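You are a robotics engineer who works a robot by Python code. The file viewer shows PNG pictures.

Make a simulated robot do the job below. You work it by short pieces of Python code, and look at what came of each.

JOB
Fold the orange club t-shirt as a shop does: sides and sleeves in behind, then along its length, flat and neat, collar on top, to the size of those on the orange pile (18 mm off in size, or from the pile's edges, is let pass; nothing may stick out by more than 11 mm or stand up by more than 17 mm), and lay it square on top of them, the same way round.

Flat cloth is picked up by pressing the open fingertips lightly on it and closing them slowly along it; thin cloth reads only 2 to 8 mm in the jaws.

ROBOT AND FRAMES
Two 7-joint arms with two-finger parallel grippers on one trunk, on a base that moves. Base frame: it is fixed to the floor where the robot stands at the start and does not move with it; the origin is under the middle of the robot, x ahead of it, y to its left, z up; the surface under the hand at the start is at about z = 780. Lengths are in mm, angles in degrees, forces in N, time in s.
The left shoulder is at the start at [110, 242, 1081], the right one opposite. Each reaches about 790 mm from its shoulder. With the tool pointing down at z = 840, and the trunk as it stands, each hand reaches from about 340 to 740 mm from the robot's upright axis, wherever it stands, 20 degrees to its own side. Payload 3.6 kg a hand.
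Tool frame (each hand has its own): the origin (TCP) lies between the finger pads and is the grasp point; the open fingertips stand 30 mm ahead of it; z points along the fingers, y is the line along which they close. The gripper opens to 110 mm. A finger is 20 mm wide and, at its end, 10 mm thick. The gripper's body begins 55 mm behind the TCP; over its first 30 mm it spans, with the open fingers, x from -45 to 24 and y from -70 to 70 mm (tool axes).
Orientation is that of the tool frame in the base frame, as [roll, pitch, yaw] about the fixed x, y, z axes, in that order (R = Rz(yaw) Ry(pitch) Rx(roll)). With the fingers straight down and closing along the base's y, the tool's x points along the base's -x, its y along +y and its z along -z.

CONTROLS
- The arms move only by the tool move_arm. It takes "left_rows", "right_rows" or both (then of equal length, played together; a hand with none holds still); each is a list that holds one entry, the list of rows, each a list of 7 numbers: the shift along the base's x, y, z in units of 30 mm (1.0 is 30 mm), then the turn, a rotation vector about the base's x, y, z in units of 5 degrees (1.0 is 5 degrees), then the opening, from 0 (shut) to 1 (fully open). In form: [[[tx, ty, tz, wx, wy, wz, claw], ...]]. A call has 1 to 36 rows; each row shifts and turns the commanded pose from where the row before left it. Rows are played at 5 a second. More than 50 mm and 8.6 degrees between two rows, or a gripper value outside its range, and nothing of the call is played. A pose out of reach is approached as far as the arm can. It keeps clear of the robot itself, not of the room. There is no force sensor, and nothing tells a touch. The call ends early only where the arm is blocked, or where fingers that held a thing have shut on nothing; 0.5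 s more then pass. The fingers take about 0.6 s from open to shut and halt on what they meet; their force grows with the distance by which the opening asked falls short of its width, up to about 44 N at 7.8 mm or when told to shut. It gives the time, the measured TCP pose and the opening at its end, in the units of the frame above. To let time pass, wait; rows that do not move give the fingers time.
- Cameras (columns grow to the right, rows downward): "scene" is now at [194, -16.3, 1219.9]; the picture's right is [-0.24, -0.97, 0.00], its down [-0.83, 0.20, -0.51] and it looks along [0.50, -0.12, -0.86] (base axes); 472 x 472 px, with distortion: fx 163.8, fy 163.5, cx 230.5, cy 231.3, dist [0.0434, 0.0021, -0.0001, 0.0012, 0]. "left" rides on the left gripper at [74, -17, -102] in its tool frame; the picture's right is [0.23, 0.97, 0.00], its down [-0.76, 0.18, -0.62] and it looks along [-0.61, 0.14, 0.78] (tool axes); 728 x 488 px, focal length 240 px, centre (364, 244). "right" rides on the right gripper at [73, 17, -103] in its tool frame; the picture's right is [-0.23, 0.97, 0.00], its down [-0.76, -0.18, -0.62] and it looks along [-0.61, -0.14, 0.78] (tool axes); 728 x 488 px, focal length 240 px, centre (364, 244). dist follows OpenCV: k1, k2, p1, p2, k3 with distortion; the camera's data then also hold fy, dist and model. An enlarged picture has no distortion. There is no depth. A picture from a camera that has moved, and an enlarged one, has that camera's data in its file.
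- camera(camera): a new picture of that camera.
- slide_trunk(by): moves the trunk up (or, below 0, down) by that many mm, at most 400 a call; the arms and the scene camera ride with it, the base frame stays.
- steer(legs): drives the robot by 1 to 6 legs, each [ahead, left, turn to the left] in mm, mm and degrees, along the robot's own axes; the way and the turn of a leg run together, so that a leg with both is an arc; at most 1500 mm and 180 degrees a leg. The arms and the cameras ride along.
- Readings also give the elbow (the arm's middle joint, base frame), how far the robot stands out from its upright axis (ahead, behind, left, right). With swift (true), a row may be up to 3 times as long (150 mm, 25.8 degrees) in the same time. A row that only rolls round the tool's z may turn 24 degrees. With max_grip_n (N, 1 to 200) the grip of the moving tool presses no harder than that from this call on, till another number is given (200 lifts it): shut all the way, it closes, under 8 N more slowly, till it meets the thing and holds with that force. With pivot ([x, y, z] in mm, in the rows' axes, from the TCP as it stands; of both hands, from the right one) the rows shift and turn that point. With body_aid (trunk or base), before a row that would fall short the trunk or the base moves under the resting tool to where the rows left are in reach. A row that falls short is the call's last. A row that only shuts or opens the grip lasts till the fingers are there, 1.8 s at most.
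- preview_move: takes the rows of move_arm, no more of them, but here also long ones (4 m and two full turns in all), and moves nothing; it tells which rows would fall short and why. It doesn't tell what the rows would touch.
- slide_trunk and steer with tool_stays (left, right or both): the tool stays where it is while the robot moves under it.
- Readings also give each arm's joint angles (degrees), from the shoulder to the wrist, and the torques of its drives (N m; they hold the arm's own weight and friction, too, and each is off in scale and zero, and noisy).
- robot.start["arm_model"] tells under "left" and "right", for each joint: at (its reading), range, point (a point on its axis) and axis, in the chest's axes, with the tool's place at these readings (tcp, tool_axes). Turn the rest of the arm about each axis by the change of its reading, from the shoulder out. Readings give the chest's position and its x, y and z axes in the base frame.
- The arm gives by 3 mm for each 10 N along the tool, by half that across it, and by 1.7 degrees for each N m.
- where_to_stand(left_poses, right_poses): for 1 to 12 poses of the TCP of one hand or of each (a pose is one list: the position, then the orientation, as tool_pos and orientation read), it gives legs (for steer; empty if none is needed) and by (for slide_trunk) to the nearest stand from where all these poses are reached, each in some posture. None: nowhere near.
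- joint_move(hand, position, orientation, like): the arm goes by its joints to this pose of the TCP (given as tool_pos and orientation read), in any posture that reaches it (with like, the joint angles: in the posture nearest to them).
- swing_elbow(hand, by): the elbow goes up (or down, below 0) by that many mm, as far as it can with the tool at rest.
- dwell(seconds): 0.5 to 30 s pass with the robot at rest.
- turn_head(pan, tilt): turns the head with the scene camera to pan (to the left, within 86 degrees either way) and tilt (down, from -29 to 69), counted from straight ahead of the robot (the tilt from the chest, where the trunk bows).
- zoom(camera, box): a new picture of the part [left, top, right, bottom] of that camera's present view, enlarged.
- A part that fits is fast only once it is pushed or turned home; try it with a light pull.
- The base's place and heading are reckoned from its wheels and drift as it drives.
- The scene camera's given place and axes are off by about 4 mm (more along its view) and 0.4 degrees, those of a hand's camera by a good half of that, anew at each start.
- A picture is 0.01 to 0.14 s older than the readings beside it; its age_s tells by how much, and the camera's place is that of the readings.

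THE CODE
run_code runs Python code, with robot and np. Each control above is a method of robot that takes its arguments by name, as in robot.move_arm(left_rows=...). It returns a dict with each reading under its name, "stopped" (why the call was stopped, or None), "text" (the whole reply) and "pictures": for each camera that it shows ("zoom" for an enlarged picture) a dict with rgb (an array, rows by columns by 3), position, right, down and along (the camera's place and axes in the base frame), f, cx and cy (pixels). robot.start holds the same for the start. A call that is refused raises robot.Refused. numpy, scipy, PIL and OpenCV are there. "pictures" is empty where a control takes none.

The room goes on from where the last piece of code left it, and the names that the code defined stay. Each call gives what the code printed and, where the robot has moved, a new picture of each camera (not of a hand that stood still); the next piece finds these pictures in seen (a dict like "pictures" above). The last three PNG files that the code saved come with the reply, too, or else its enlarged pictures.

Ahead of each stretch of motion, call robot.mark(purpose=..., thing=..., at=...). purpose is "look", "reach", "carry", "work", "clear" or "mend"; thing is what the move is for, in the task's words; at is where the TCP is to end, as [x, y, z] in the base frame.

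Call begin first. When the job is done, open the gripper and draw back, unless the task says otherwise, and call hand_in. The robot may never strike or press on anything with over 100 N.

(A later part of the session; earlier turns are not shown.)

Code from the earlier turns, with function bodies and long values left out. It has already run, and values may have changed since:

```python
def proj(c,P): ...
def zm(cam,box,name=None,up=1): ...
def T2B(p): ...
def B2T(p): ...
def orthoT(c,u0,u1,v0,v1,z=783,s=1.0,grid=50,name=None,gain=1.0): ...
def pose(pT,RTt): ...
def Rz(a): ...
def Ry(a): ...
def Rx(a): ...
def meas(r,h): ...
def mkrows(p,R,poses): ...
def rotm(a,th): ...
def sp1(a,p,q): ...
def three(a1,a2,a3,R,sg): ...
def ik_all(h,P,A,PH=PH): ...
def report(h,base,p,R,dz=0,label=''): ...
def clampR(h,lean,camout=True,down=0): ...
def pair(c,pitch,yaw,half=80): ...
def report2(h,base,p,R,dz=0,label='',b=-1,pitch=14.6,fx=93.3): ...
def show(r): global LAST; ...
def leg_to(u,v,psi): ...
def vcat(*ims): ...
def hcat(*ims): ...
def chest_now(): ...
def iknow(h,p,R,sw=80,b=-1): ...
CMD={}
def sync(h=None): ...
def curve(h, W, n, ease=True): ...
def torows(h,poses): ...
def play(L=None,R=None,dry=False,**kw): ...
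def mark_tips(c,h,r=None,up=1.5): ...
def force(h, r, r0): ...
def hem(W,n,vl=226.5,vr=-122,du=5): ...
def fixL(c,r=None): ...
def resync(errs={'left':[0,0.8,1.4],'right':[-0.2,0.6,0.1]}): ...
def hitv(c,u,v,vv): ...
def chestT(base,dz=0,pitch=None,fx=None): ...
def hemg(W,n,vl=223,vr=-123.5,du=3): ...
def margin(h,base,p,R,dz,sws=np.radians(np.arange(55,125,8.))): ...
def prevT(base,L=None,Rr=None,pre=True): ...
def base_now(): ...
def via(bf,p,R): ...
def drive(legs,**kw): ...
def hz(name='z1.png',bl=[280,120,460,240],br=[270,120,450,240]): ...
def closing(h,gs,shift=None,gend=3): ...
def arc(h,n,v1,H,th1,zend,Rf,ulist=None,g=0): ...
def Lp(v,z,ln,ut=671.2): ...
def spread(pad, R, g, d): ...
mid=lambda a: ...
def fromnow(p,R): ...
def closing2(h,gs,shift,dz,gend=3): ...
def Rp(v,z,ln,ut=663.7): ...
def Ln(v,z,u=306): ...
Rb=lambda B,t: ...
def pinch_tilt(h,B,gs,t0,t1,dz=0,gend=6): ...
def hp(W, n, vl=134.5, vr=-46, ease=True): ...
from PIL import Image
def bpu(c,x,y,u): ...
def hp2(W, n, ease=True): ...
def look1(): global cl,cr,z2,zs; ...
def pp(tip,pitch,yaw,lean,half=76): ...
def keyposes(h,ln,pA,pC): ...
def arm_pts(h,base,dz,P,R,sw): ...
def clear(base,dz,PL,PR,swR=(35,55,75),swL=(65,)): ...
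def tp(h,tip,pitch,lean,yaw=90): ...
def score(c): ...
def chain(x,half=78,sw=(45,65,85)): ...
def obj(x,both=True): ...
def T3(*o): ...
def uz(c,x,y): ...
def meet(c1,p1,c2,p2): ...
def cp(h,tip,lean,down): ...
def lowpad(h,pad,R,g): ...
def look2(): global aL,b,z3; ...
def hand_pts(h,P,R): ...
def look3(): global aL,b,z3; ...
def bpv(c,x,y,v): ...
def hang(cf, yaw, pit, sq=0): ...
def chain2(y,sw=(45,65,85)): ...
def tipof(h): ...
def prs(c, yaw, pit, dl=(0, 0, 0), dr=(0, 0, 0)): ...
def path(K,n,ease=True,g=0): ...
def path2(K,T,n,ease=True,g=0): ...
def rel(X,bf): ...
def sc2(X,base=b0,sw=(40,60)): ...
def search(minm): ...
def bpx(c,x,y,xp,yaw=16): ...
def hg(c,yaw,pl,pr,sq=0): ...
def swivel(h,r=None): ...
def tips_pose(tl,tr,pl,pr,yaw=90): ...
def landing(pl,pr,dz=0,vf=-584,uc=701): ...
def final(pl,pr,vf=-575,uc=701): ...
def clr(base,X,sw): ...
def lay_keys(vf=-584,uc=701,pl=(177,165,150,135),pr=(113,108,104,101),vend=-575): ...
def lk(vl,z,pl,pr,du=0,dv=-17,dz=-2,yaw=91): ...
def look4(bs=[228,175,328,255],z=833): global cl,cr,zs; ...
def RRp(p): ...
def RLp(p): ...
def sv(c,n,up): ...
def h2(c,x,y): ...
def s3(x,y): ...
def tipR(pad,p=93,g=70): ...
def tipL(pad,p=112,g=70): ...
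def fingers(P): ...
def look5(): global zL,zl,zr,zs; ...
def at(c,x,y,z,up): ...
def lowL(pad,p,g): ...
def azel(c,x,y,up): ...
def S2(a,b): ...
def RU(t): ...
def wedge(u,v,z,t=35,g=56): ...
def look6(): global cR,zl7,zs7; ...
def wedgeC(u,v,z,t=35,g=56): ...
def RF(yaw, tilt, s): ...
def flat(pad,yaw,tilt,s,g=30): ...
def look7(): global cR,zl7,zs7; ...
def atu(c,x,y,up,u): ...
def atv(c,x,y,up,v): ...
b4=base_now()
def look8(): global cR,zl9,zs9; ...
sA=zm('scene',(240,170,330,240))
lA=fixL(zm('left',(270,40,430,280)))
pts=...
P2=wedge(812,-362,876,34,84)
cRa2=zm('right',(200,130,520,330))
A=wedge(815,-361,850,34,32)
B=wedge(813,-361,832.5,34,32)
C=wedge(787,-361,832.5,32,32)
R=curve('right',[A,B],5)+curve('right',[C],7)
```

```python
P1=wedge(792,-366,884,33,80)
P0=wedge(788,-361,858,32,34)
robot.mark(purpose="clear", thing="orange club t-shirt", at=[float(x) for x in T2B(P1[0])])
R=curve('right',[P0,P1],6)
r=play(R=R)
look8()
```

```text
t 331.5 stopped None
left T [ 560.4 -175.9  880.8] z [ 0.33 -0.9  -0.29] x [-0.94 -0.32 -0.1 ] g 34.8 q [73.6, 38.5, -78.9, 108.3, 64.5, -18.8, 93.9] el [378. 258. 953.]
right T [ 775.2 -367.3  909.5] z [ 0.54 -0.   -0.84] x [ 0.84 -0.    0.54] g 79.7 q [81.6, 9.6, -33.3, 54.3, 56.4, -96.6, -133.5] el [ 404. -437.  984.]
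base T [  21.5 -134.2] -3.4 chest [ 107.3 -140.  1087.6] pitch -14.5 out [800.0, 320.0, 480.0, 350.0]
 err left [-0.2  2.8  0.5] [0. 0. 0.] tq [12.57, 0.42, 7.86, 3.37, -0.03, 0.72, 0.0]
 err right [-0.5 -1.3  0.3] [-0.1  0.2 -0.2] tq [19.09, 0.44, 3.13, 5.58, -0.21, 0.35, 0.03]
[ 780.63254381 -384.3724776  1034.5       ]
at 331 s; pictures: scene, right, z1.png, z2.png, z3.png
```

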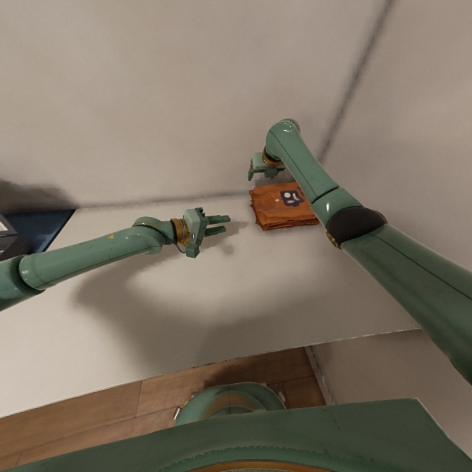

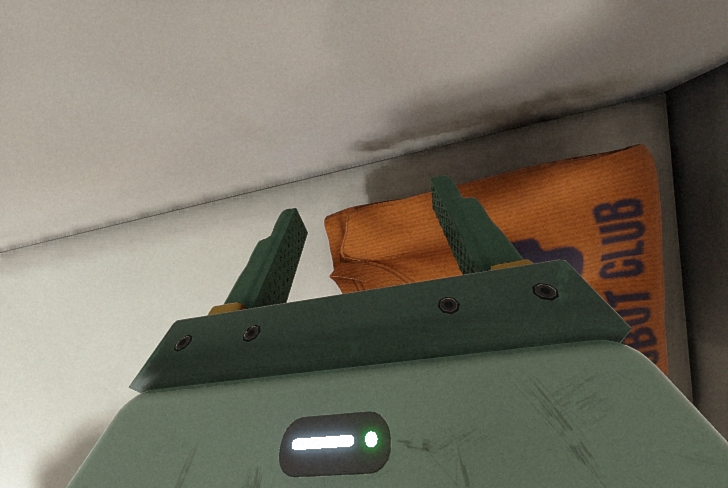

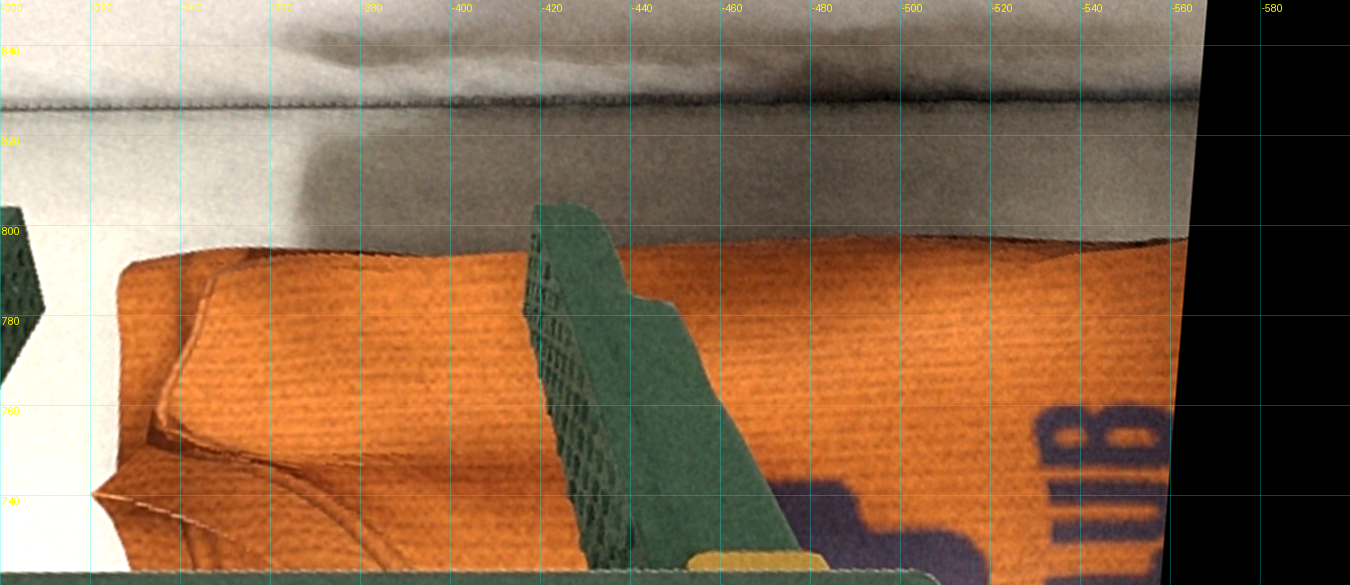

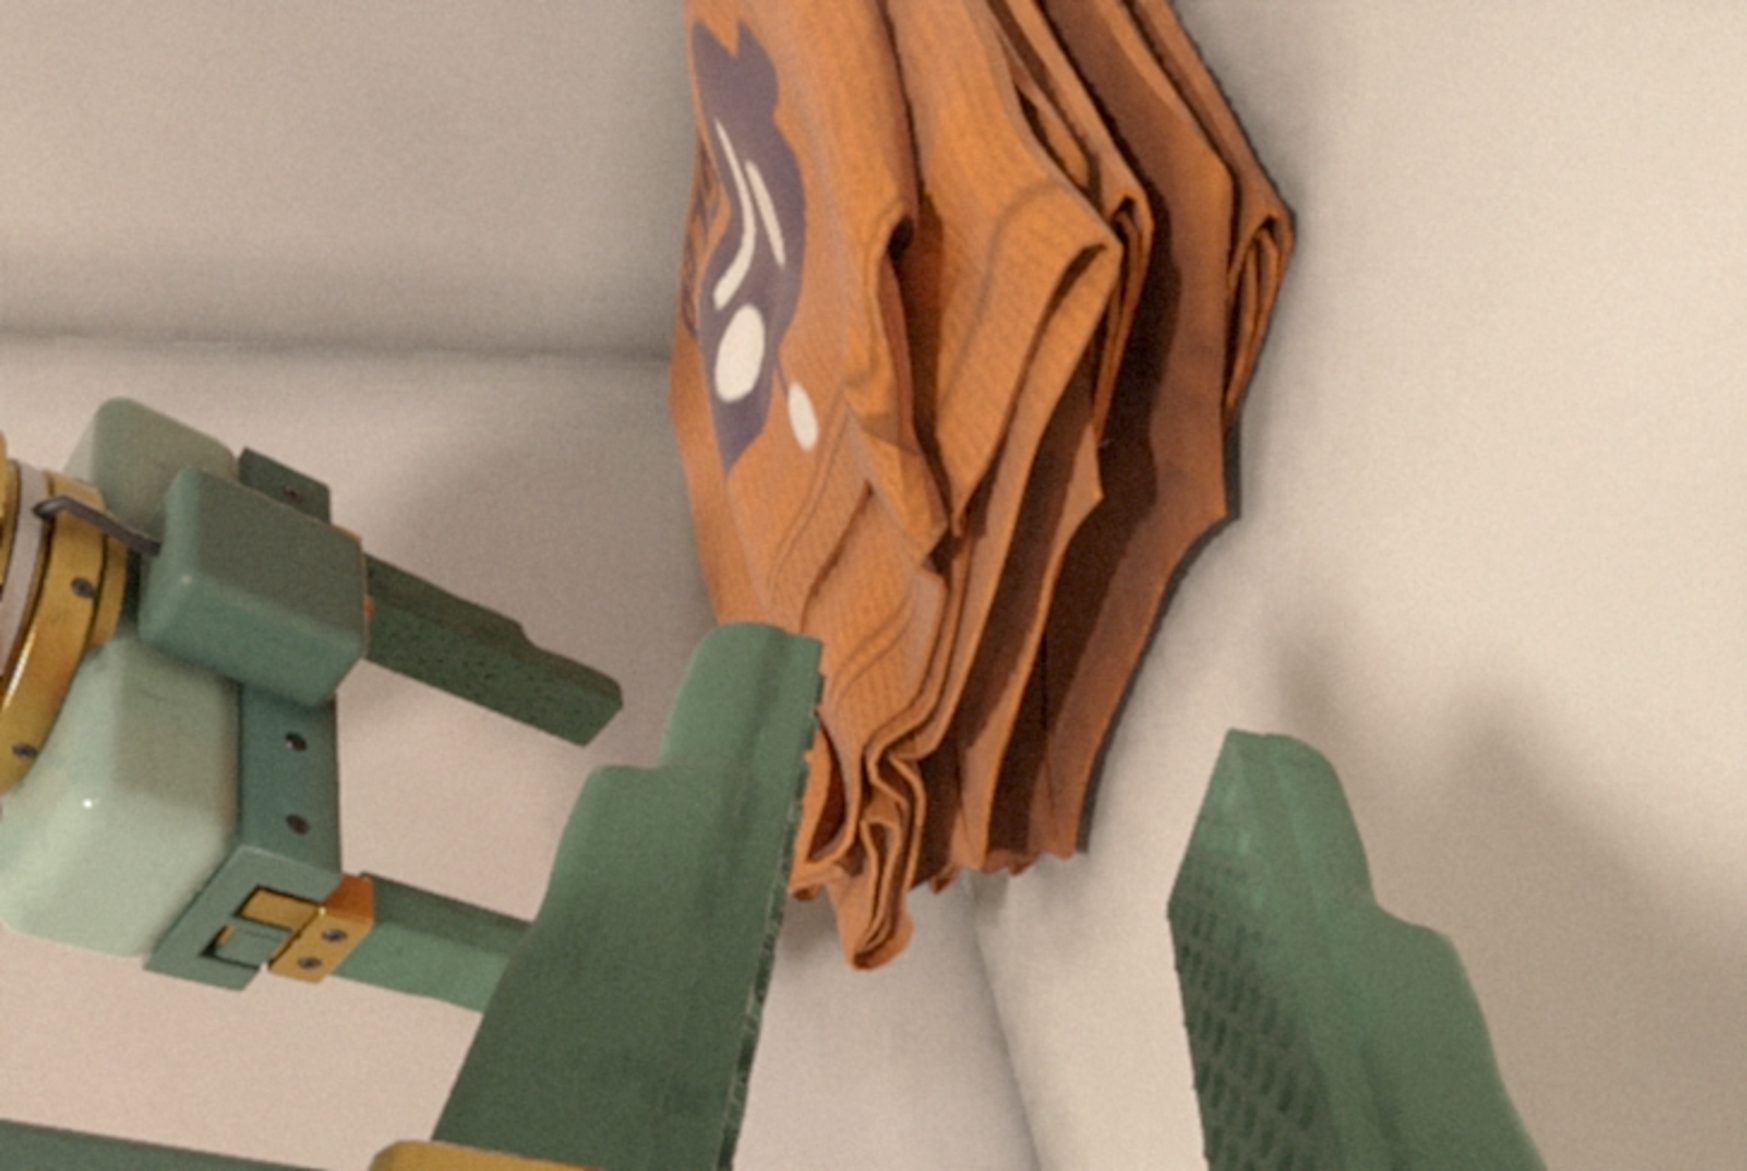

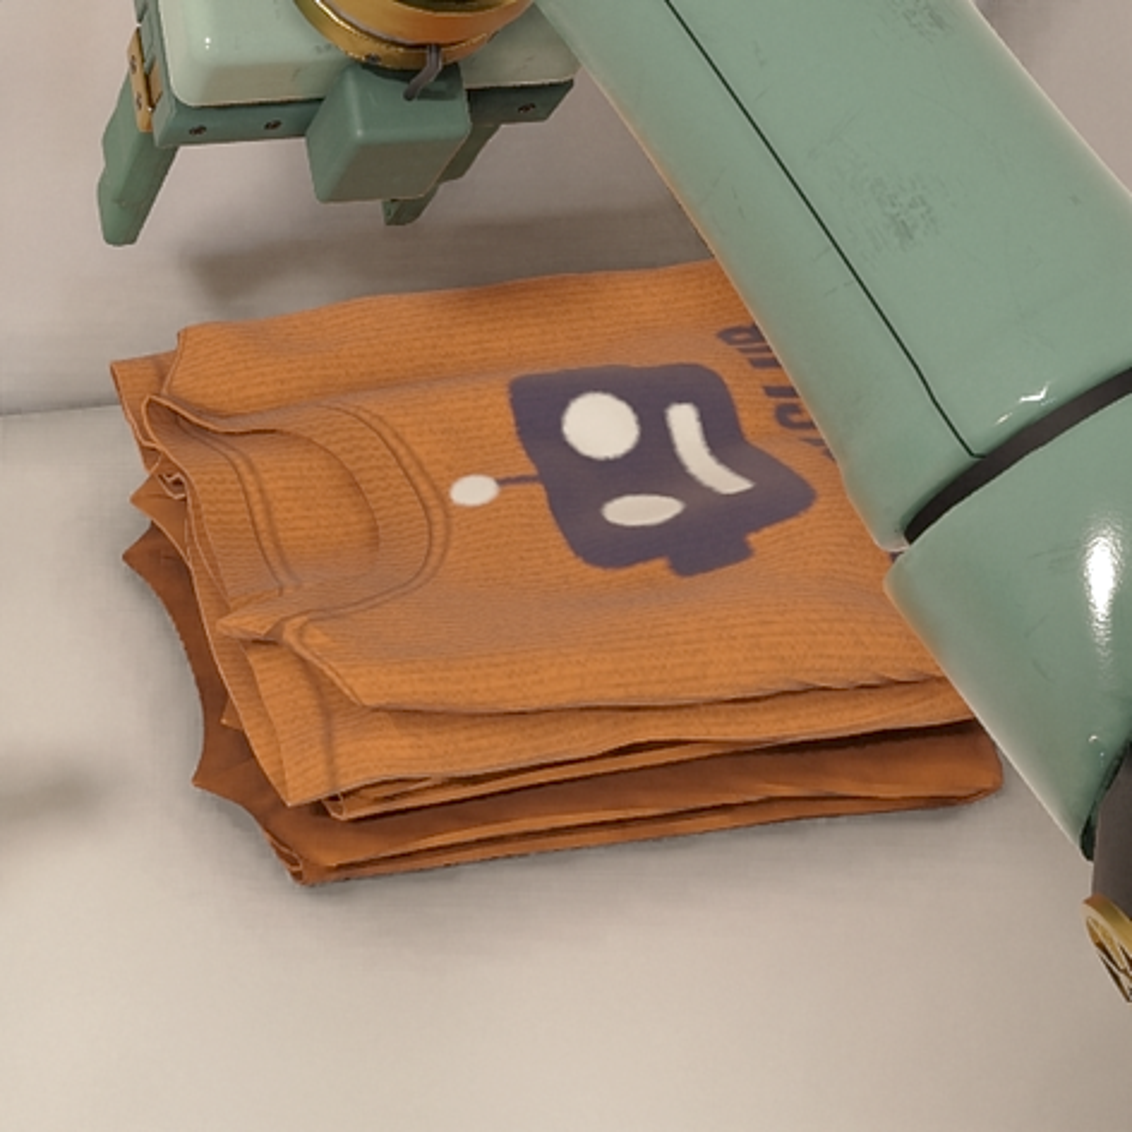

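```python
cFar=zm('right',(300,120,700,400))
sB=zm('scene',(240,170,330,240))
Pp=tipR((655,-503,843),112,0); print(Pp); print(fingers(Pp))
def campos(P): return P[0]+P[1]@np.array([73,17,-103.])
for P in (tipR((655,-503,900),112,0), wedge(655,-503,900,20,0), wedge(655,-503,900,0,0),wedge(620,-480,900,10,0)):
    print(np.round(P[0]), np.round(campos(P)), np.round(P[1]@np.array([-0.61,-0.14,0.78]),2), clr(b4,{'left':(CMD['left'][0],CMD['left'][1]),'right':(P[0],P[1])},(35,))[0])
sv(cFar,'z1.png',2)
```

```text
(array([ 643.34004175, -492.81920281,  868.69818558]), array([[ 0.92123692,  0.01618159,  0.38866527],
       [ 0.15945782, -0.92704264, -0.33935991],
       [ 0.3548179 ,  0.37460659, -0.85660619]]), 0.0)
[([655.0, -508.0, 845.0], np.float64(839.5)), ([655.0, -498.0, 841.0], np.float64(835.7))]
[ 643. -493.  926.] [ 671. -462. 1046.] [-0.26 -0.23 -0.94] [[214.03235625  45.63175547 149.8571973   14.7142836 ]]
[ 645. -503.  928.] [ 678. -520. 1050.] [-0.31  0.14 -0.94] [[251.48266177   4.0924074  142.60940498  29.64620197]]
[ 655. -503.  930.] [ 728. -520. 1033.] [-0.61  0.14 -0.78] [[262.09405855  45.76962896  93.           4.59536962]]
[ 615. -480.  930.] [ 669. -497. 1044.] [-0.47  0.14 -0.87] [[230.64824885  17.00775773 152.04578573   1.59641333]]
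at 331 s; pictures: z1.png
```

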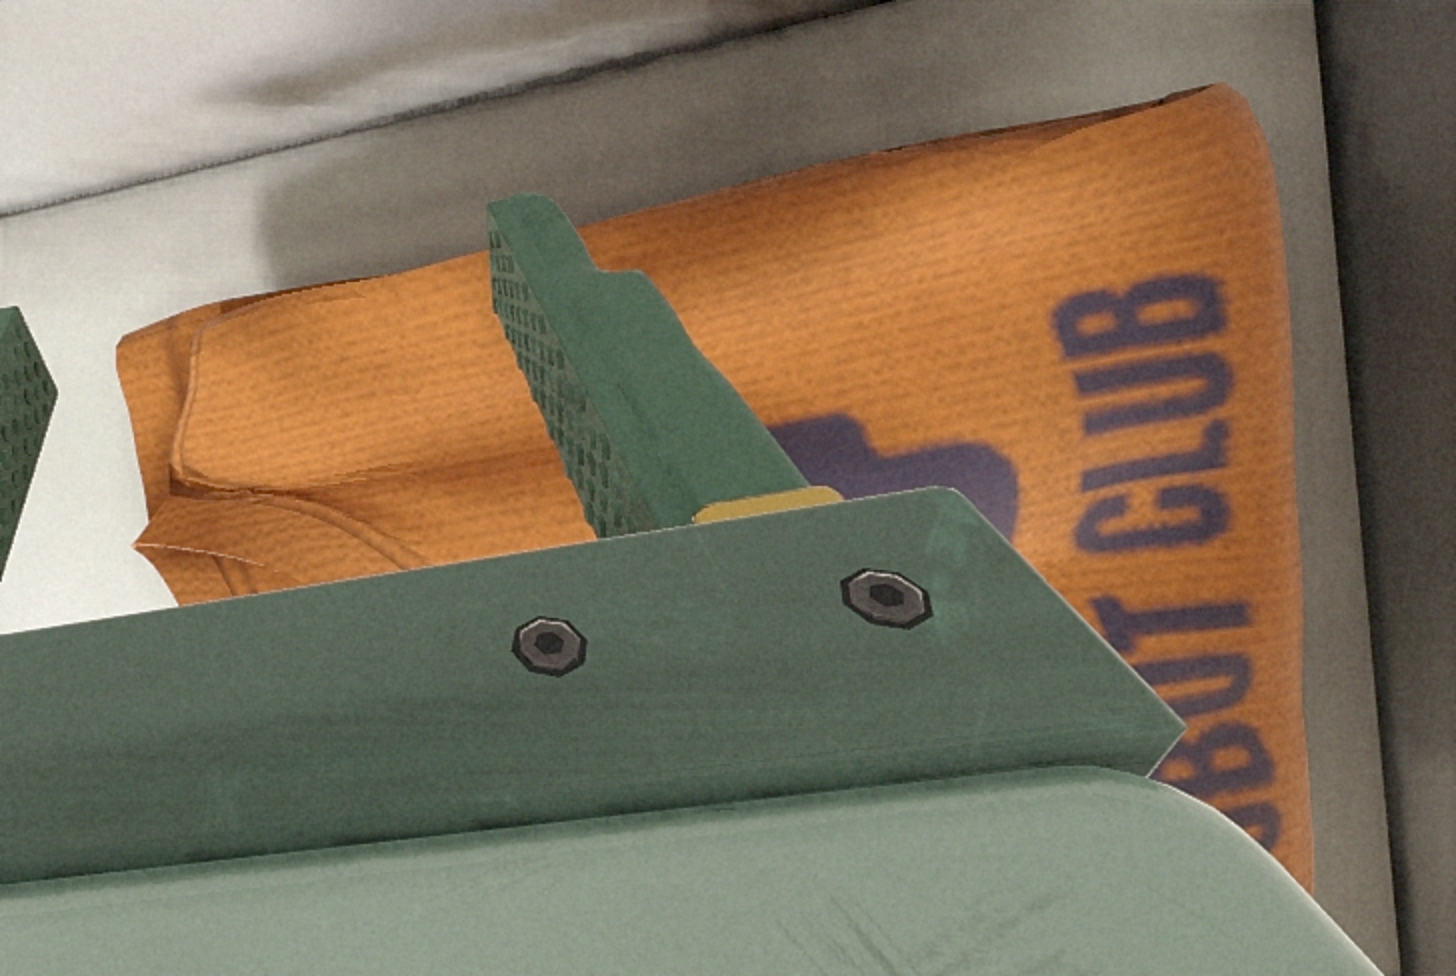

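```python
Ph=tipR((650,-497,897),112,0)
Pm=wedge(720,-425,905,28,30)
import copy
saveC=copy.deepcopy(CMD)
R=curve('right',[Pm,Ph],10)
print(len(R), type(R[0]))
for P in (Pm,Ph): print(clr(b4,{'left':(CMD['left'][0],CMD['left'][1]),'right':(P[0],P[1])},(35,))[0])
print(play(R=R,dry=True))
print(CMD['right'][0], saveC['right'][0])
```

```text
10 <class 'tuple'>
[[199.99434584  66.45313716  98.63212442  42.58270196]]
[[206.62399349  48.04849288 154.8571973   12.57519228]]
PREVIEW every row is in reach
None
[ 775.66082895 -366.          909.16011704] [ 775.66082895 -366.          909.16011704]
at 331 s; pictures: scene
```

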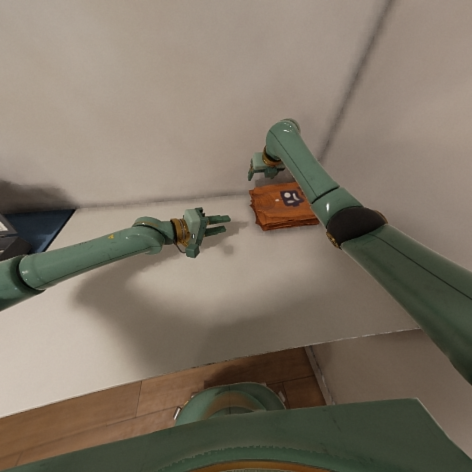

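```python
robot.mark(purpose="reach", thing="orange club t-shirt, crest beside the print", at=[float(x) for x in T2B(Ph[0])])
r=play(R=R)
cN=robot.camera(camera='right')['pictures']['right']
cNz=zm('right',(200,40,560,300))
print(B2T(cNz['position']))
lB=fixL(zm('left',(290,20,400,250)))
sv(cNz,'z1.png',2); sv(lB,'z2.png',2)
orthoT(cN,580,830,-590,-300,z=846,s=4.2,grid=20,gain=1.4,name='z3.png')
```

```text
t 333.9 stopped None
left T [ 560.3 -176.   880.9] z [ 0.33 -0.9  -0.29] x [-0.94 -0.32 -0.1 ] g 34.8 q [73.6, 38.5, -78.8, 108.4, 64.4, -18.9, 94.0] el [378. 258. 953.]
right T [ 637.8 -488.1  922.6] z [ 0.39 -0.34 -0.86] x [0.92 0.16 0.35] g 0.0 q [67.8, 28.8, -30.5, 93.5, 79.8, -145.8, -110.9] el [ 343. -535.  935.]
base T [  21.5 -134.2] -3.4 chest [ 107.3 -140.  1087.2] pitch -14.6 out [690.0, 320.0, 480.0, 460.0]
 err left [-0.3  2.8  0.6] [0. 0. 0.] tq [12.31, 0.37, 7.87, 3.43, -0.07, 0.74, 0.0]
 err right [-0.5 -1.3 -0.1] [0.1 0.2 0.2] tq [15.67, 3.12, 4.81, 3.72, -0.44, -0.09, -0.05]
[ 665.58756061 -457.57563218 1042.        ]
at 334 s; pictures: scene, right, z1.png, z2.png, z3.png
```

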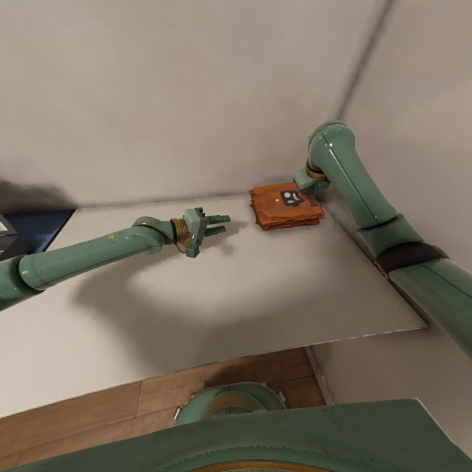

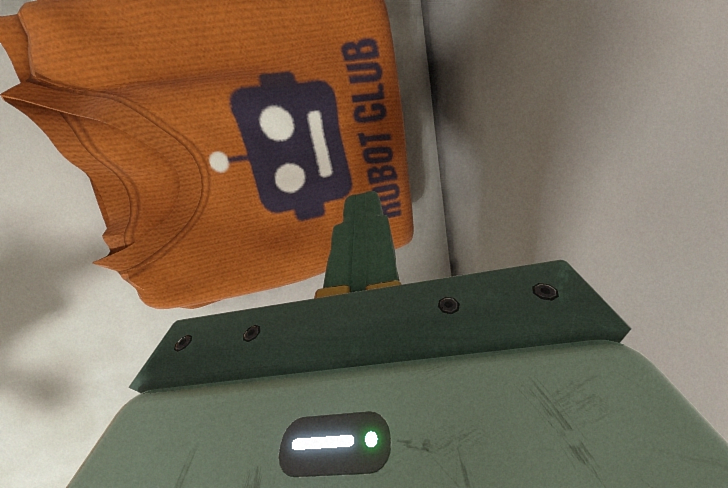

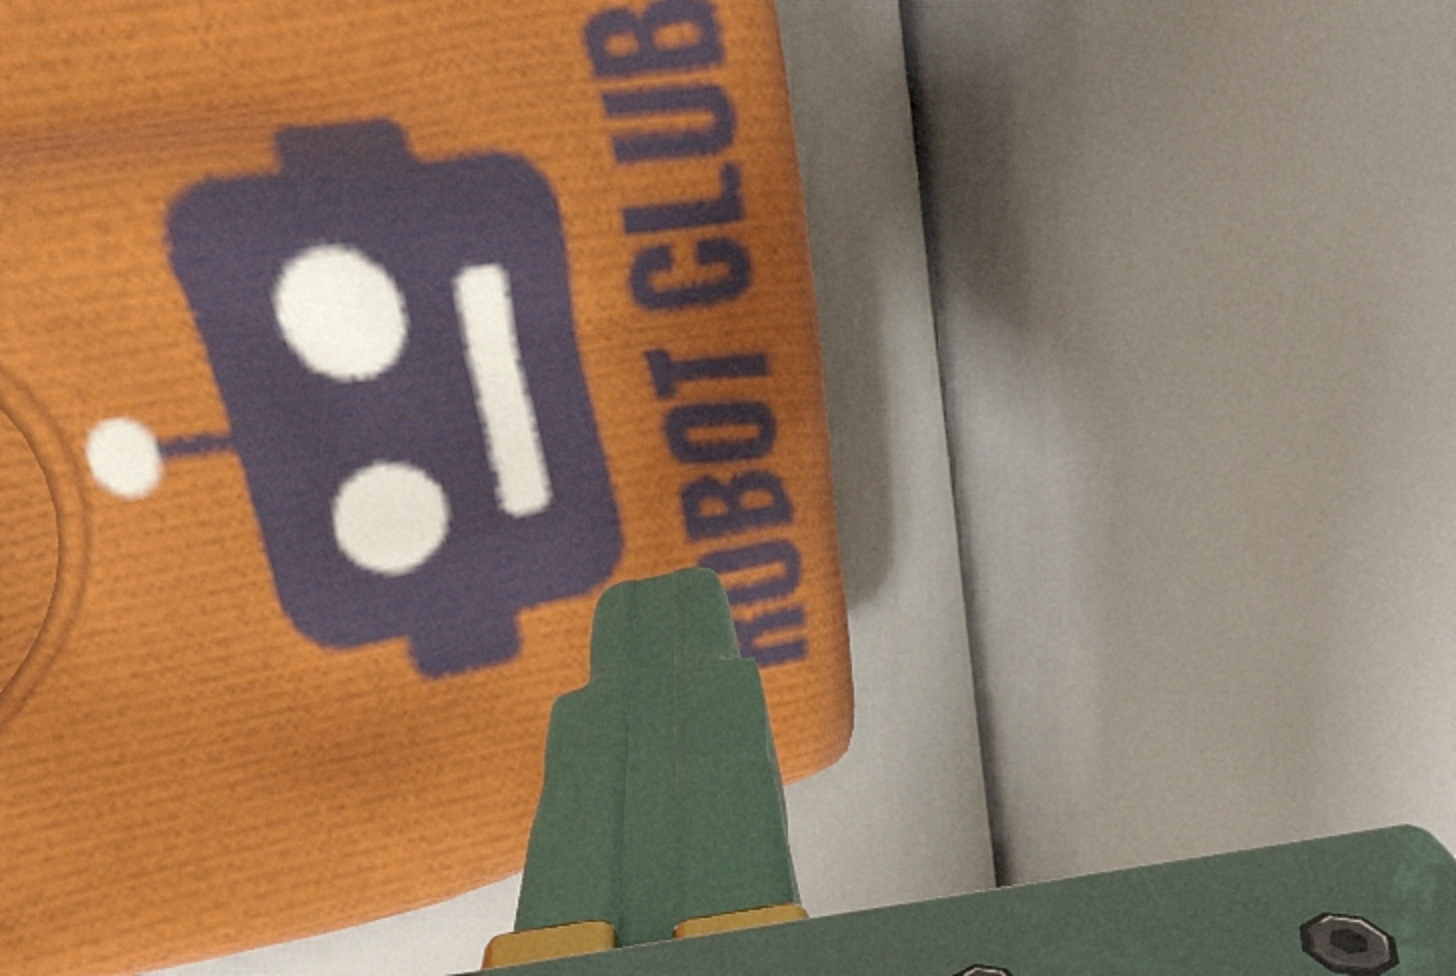

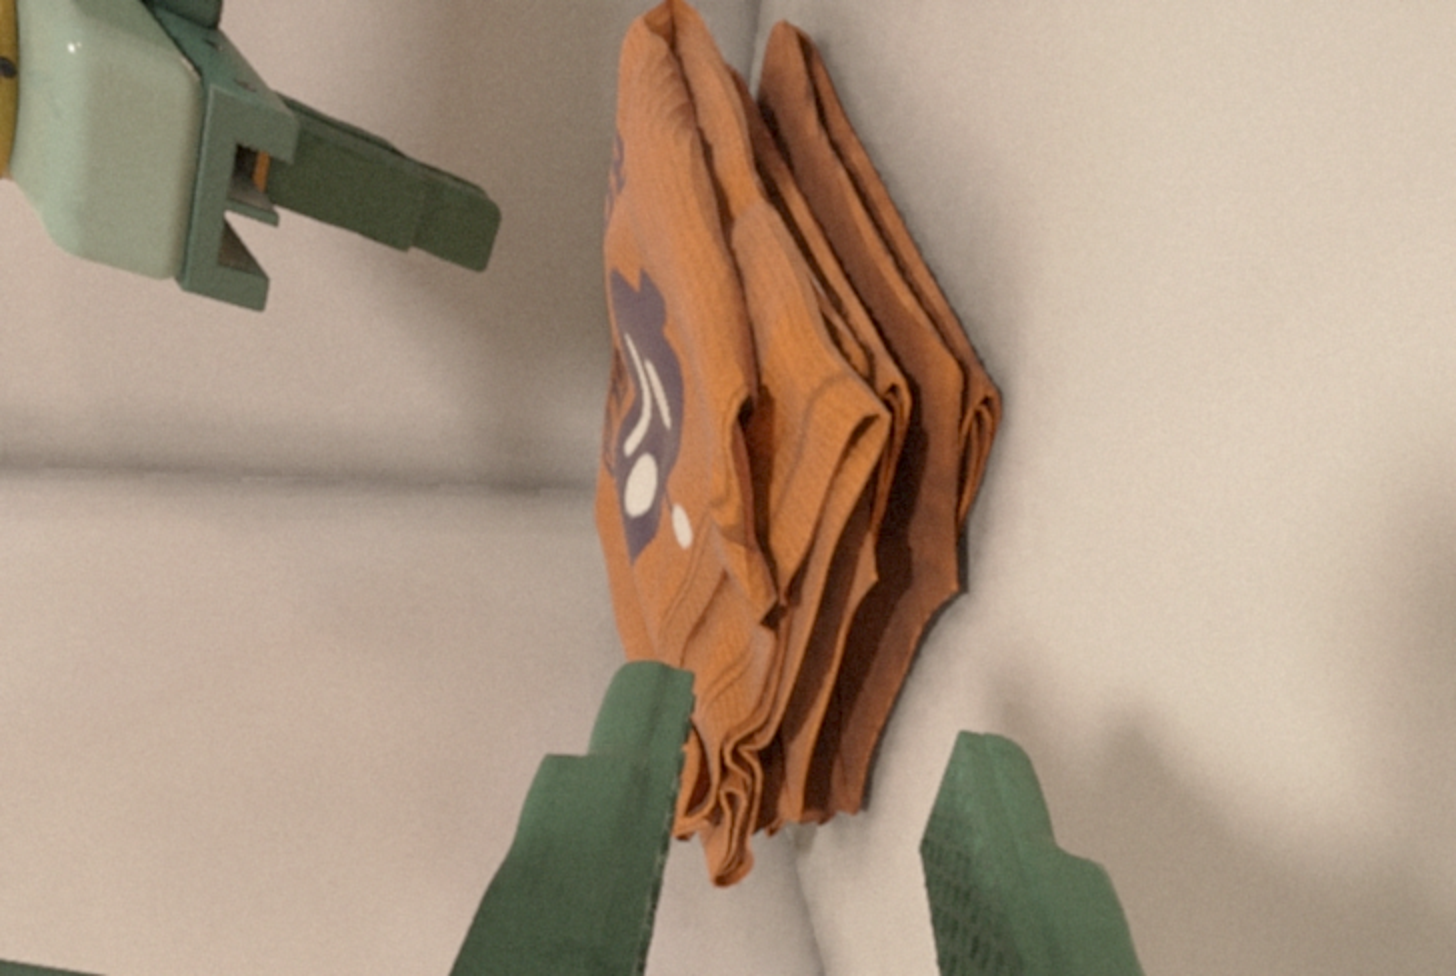

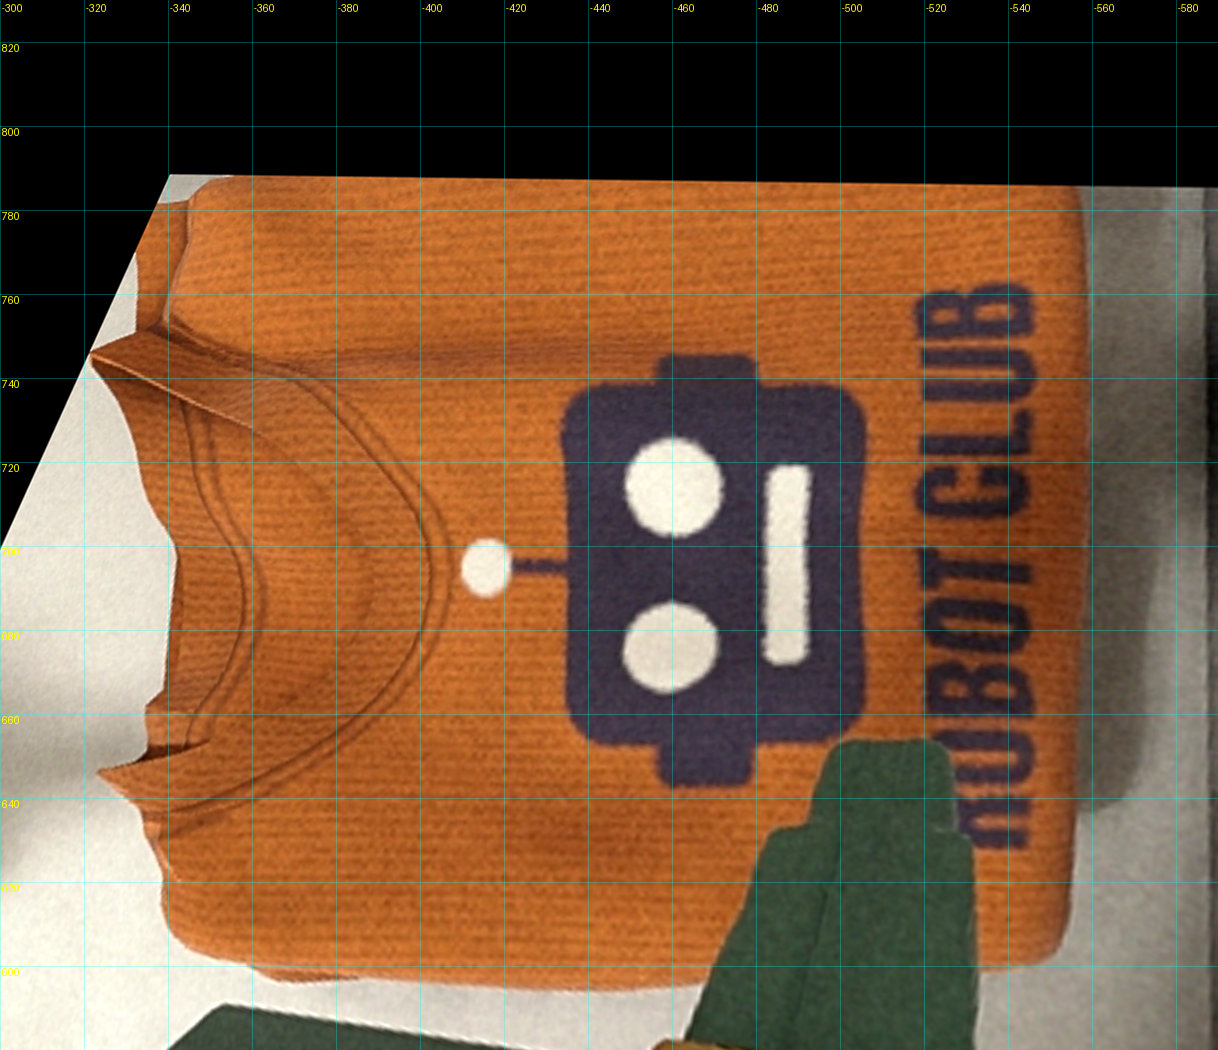

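```python
pts={'antenna':((124,457),(682,526)),'far eye':((341,312),(641,485)),'near eye':((390,518),(658,394)),'mouth far':((480,266),(629,452)),'mouth near':((528,513),(629,334)),
'logo nearbot':((612,578),(613,270)),'logo fartop':((177,195),(636,562)),'near ear':((520,655),(642,271)),'R':((785,662),(619,135))}
for k,(a,b) in pts.items(): print(k, T3((cNz,a[0]/2,a[1]/2),(lB,b[0]/2,b[1]/2)))
# silhouette of top in the left camera: for each ray give z at several ranges
from matplotlib import colors as mcol
```

```text
antenna (array([ 695.1, -415.4,  841.3]), array([0.8, 0.8]))
far eye (array([ 712.9, -461. ,  847.5]), array([1.3, 1.3]))
near eye (array([ 675.2, -459.9,  844.5]), array([1.1, 1.1]))
mouth far (array([ 717.8, -488.6,  847.6]), array([1.2, 1.2]))
mouth near (array([ 670.6, -486.9,  851.1]), array([1.5, 1.5]))
logo nearbot (array([ 655.2, -500. ,  855.9]), array([0.8, 0.8]))
logo fartop (array([ 732.6, -439.8,  851.5]), array([2.2, 2.2]))
near ear (array([ 643.5, -478.3,  849.9]), array([0.5, 0.5]))
R (array([ 628.6, -537.1,  850.3]), array([0.4, 0.4]))
Traceback (most recent call last):
  File "code215", line 5, in <module>
    from matplotlib import colors as mcol
ModuleNotFoundError: No module named 'matplotlib'
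at 334 s; pictures: none, as the robot has not moved
```

```python
import cv2
from scipy import ndimage as ndi
sC=zm('scene',(248,172,326,240))
cN2=zm('right',(0,0,420,310))
def samp(c,u0,u1,v0,v1,z,s,off=(0,0,0)):
    uu=np.arange(u1,u0,-1/s); vv=np.arange(v1,v0,-1/s)
    U,V=np.meshgrid(uu,vv,indexing='ij')
    PT=np.stack([U+off[0],V+off[1],np.zeros_like(U)+z+off[2]],-1).reshape(-1,3)
    o=T2B(np.zeros(3)); M=np.stack([T2B(e)-o for e in np.eye(3)],1)
    PB=PT@M.T+o
    p=proj(c,PB).reshape(U.shape+(2,)).astype(np.float32)
    return cv2.remap(c['rgb'],p[...,0],p[...,1],cv2.INTER_CUBIC).astype(np.float32)
a=samp(cN2,590,800,-570,-320,846,3); b=samp(sC,590,800,-570,-320,846,3)
Image.fromarray(np.clip(np.hstack([a*1.4,b*1.1]),0,255).astype('uint8')).save('z1.png')
sv(sC,'z2.png',2.4)
```

```text
at 334 s; pictures: z1.png, z2.png
```

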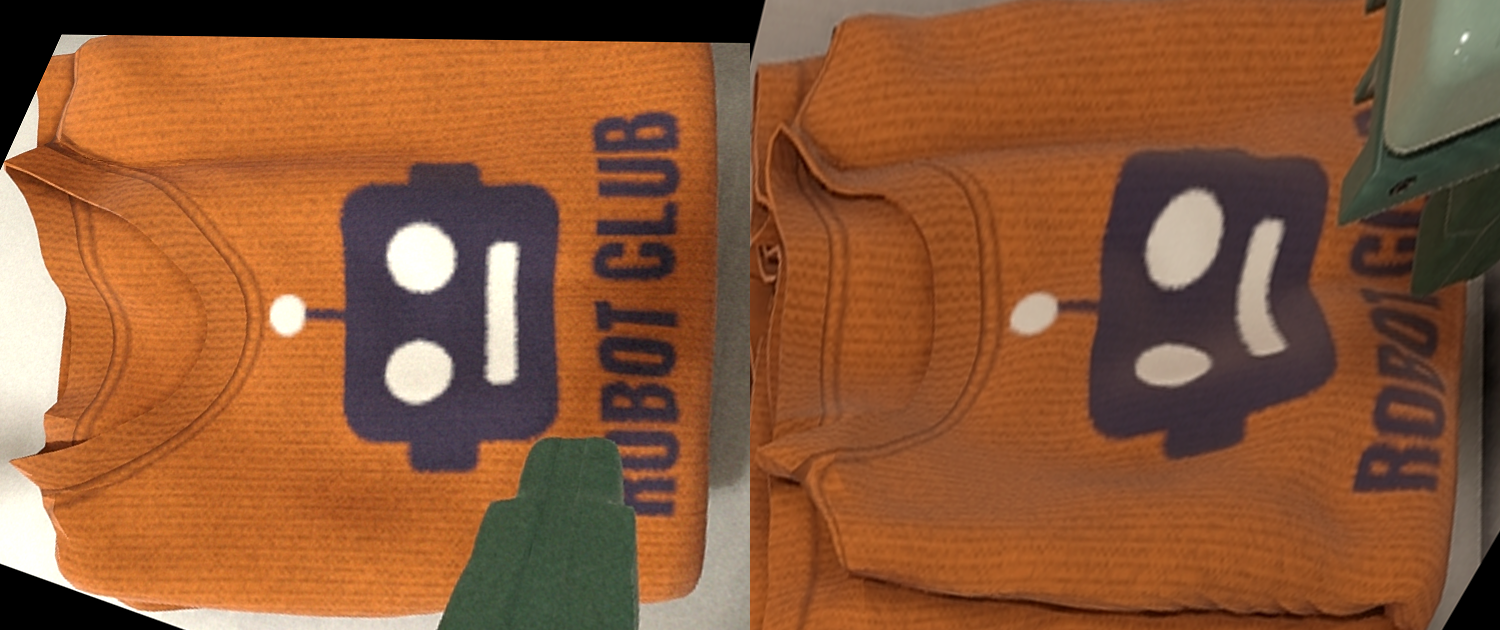

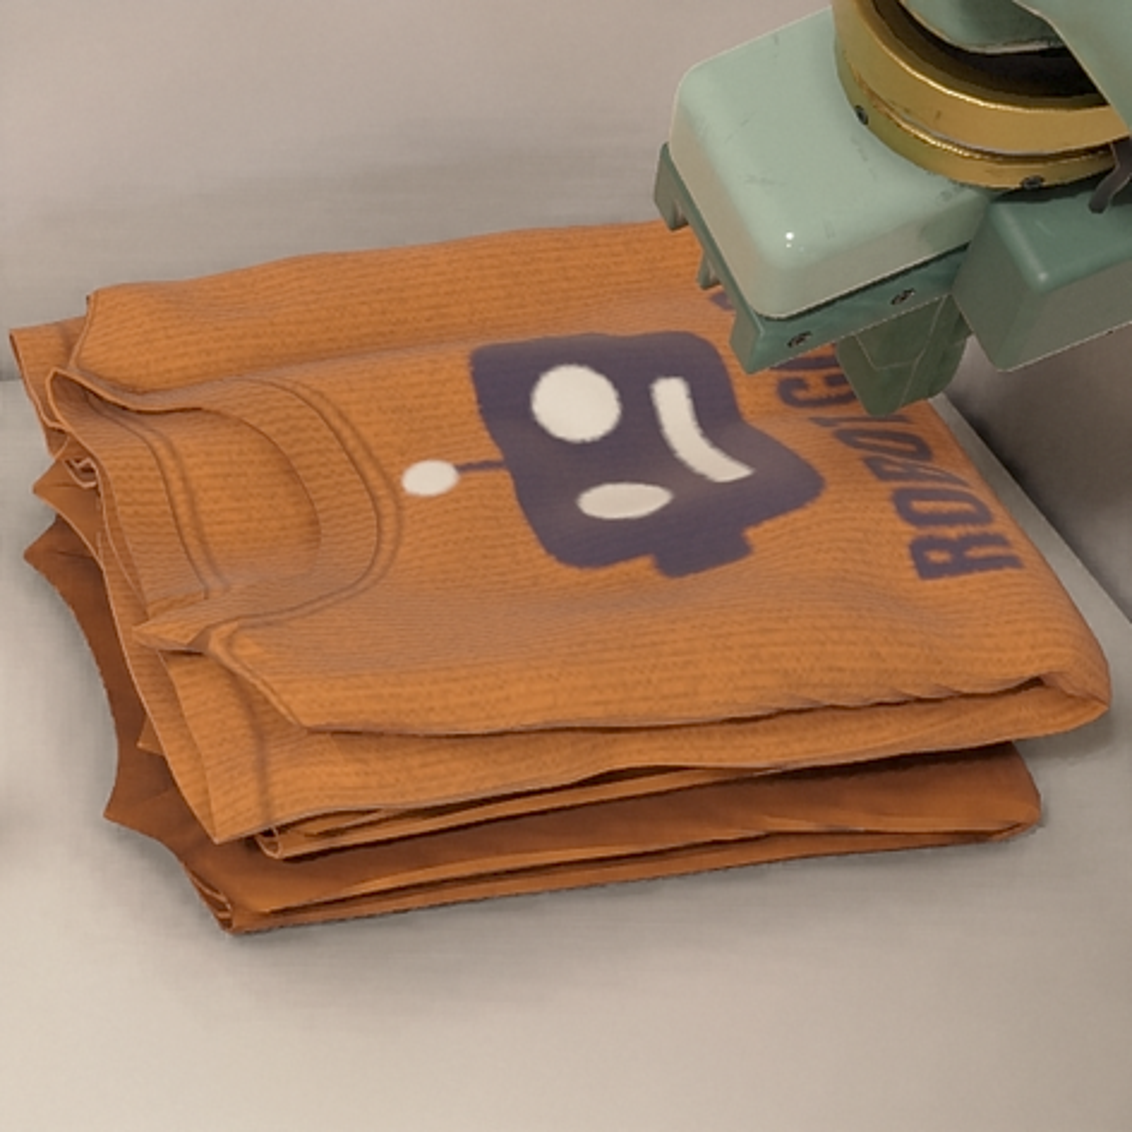

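```python
im=lB['rgb'].astype(float)
m=(im[...,0]-im[...,2]>55)|((im[...,2]>im[...,1]+3)&(im[...,0]<140))
m=ndi.binary_opening(m,iterations=1)
for y in range(15,330,15):
    xs=np.where(m[y,280:400])[0]
    if len(xs)==0: continue
    x=280+xs[0]-0.5
    print(y*2, x*2, [tuple(np.round(atv(lB,x,y,1,v)).astype(int).tolist()) for v in (-400,-450,-500,-530,-550)])
```

```text
30 625.0 [(555, -400, 873), (571, -450, 865), (587, -500, 856), (597, -530, 852), (603, -550, 848)]
60 619.0 [(560, -400, 874), (577, -450, 866), (594, -500, 858), (605, -530, 853), (612, -550, 850)]
90 617.0 [(566, -400, 874), (584, -450, 866), (602, -500, 858), (613, -530, 853), (620, -550, 850)]
120 615.0 [(572, -400, 874), (591, -450, 866), (610, -500, 858), (621, -530, 853), (629, -550, 850)]
150 623.0 [(578, -400, 872), (598, -450, 864), (618, -500, 855), (630, -530, 850), (638, -550, 847)]
180 609.0 [(584, -400, 875), (606, -450, 867), (627, -500, 859), (639, -530, 854), (648, -550, 851)]
210 609.0 [(591, -400, 875), (613, -450, 867), (636, -500, 859), (649, -530, 854), (658, -550, 850)]
240 603.0 [(598, -400, 876), (622, -450, 868), (645, -500, 860), (659, -530, 855), (669, -550, 852)]
270 605.0 [(605, -400, 875), (630, -450, 867), (655, -500, 859), (670, -530, 854), (679, -550, 851)]
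300 663.0 [(611, -400, 859), (637, -450, 848), (663, -500, 837), (678, -530, 831), (688, -550, 827)]
330 611.0 [(620, -400, 872), (648, -450, 864), (675, -500, 856), (692, -530, 851), (703, -550, 847)]
360 677.0 [(627, -400, 853), (656, -450, 842), (684, -500, 830), (701, -530, 823), (713, -550, 818)]
390 625.0 [(637, -400, 867), (667, -450, 858), (698, -500, 849), (716, -530, 843), (728, -550, 840)]
420 611.0 [(647, -400, 871), (679, -450, 862), (711, -500, 854), (730, -530, 848), (742, -550, 845)]
450 677.0 [(655, -400, 850), (688, -450, 838), (722, -500, 826), (742, -530, 818), (755, -550, 813)]
480 597.0 [(667, -400, 874), (702, -450, 866), (738, -500, 858), (759, -530, 853), (773, -550, 850)]
510 593.0 [(678, -400, 875), (715, -450, 867), (752, -500, 859), (775, -530, 854), (790, -550, 851)]
540 599.0 [(689, -400, 872), (728, -450, 864), (768, -500, 856), (791, -530, 851), (807, -550, 847)]
570 605.0 [(701, -400, 870), (743, -450, 861), (784, -500, 852), (809, -530, 847), (825, -550, 843)]
600 609.0 [(714, -400, 868), (758, -450, 858), (801, -500, 849), (827, -530, 844), (845, -550, 840)]
630 617.0 [(728, -400, 864), (774, -450, 854), (820, -500, 844), (847, -530, 838), (866, -550, 834)]
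at 334 s; pictures: none, as the robot has not moved
```

```python
A=tipR((650,-507,868),112,0); B=tipR((654,-507,844),112,0)
print(clr(b4,{'left':(CMD['left'][0],CMD['left'][1]),'right':(B[0],B[1])},(35,))[0])
robot.mark(purpose="work", thing="orange club t-shirt, pat the crest flat", at=[float(x) for x in T2B(B[0])])
R=curve('right',[A,B],7); R=R+[R[-1]]*2
r=play(R=R)
C=tipR((654,-507,872),112,0); D=tipR((640,-492,902),112,0)
robot.mark(purpose="clear", thing="orange club t-shirt", at=[float(x) for x in T2B(D[0])])
r=play(R=curve('right',[C,D],6))
cN=robot.camera(camera='right')['pictures']['right']
cNz=zm('right',(200,40,560,300))
print(B2T(cNz['position']))
lB=fixL(zm('left',(290,20,400,250)))
sv(cNz,'z1.png',2); sv(lB,'z2.png',2)
orthoT(cN,570,800,-590,-300,z=840,s=4.2,grid=20,gain=1.4,name='z3.png')
```

```text
[[202.93461653  45.91658438 150.8571973   28.64081055]]
t 335.7 stopped None
left T [ 560.3 -176.   880.9] z [ 0.33 -0.9  -0.29] x [-0.94 -0.32 -0.1 ] g 34.8 q [73.6, 38.5, -78.8, 108.4, 64.4, -18.9, 94.0] el [378. 258. 953.]
right T [ 641.9 -498.   870. ] z [ 0.39 -0.34 -0.86] x [0.92 0.16 0.35] g 0.0 q [63.0, 30.8, -32.6, 91.2, 68.6, -130.6, -120.1] el [ 325. -542.  918.]
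base T [  21.5 -134.2] -3.4 chest [ 107.4 -140.1 1087.2] pitch -14.6 out [690.0, 320.0, 480.0, 470.0]
 err left [-0.3  2.8  0.6] [0. 0. 0.] tq [12.65, 0.37, 7.8, 3.37, -0.04, 0.76, 0.0]
 err right [-0.4 -1.2  0.3] [0.1 0.2 0.2] tq [15.29, 3.87, 4.61, 4.07, -0.34, -0.06, 0.0]
t 337.4 stopped None
left T [ 560.4 -175.9  880.7] z [ 0.33 -0.9  -0.29] x [-0.94 -0.32 -0.1 ] g 34.8 q [73.6, 38.5, -78.9, 108.2, 64.5, -18.7, 93.8] el [377. 257. 954.]
right T [ 627.7 -483.3  927.9] z [ 0.39 -0.34 -0.86] x [0.92 0.16 0.35] g 0.0 q [68.7, 31.3, -33.4, 96.4, 85.3, -148.2, -105.3] el [ 340. -545.  942.]
base T [  21.5 -134.2] -3.4 chest [ 107.1 -140.  1087.9] pitch -14.5 out [680.0, 320.0, 480.0, 470.0]
 err left [-0.2  2.8  0.4] [0. 0. 0.] tq [12.31, 0.15, 8.12, 3.43, -0.09, 0.67, 0.04]
 err right [-0.6 -1.4  0.2] [0.1 0.1 0.2] tq [16.11, 2.24, 5.08, 3.23, -0.27, -0.24, 0.01]
[ 655.4688915  -452.49699698 1047.2       ]
at 337 s; pictures: scene, right, z1.png, z2.png, z3.png
```

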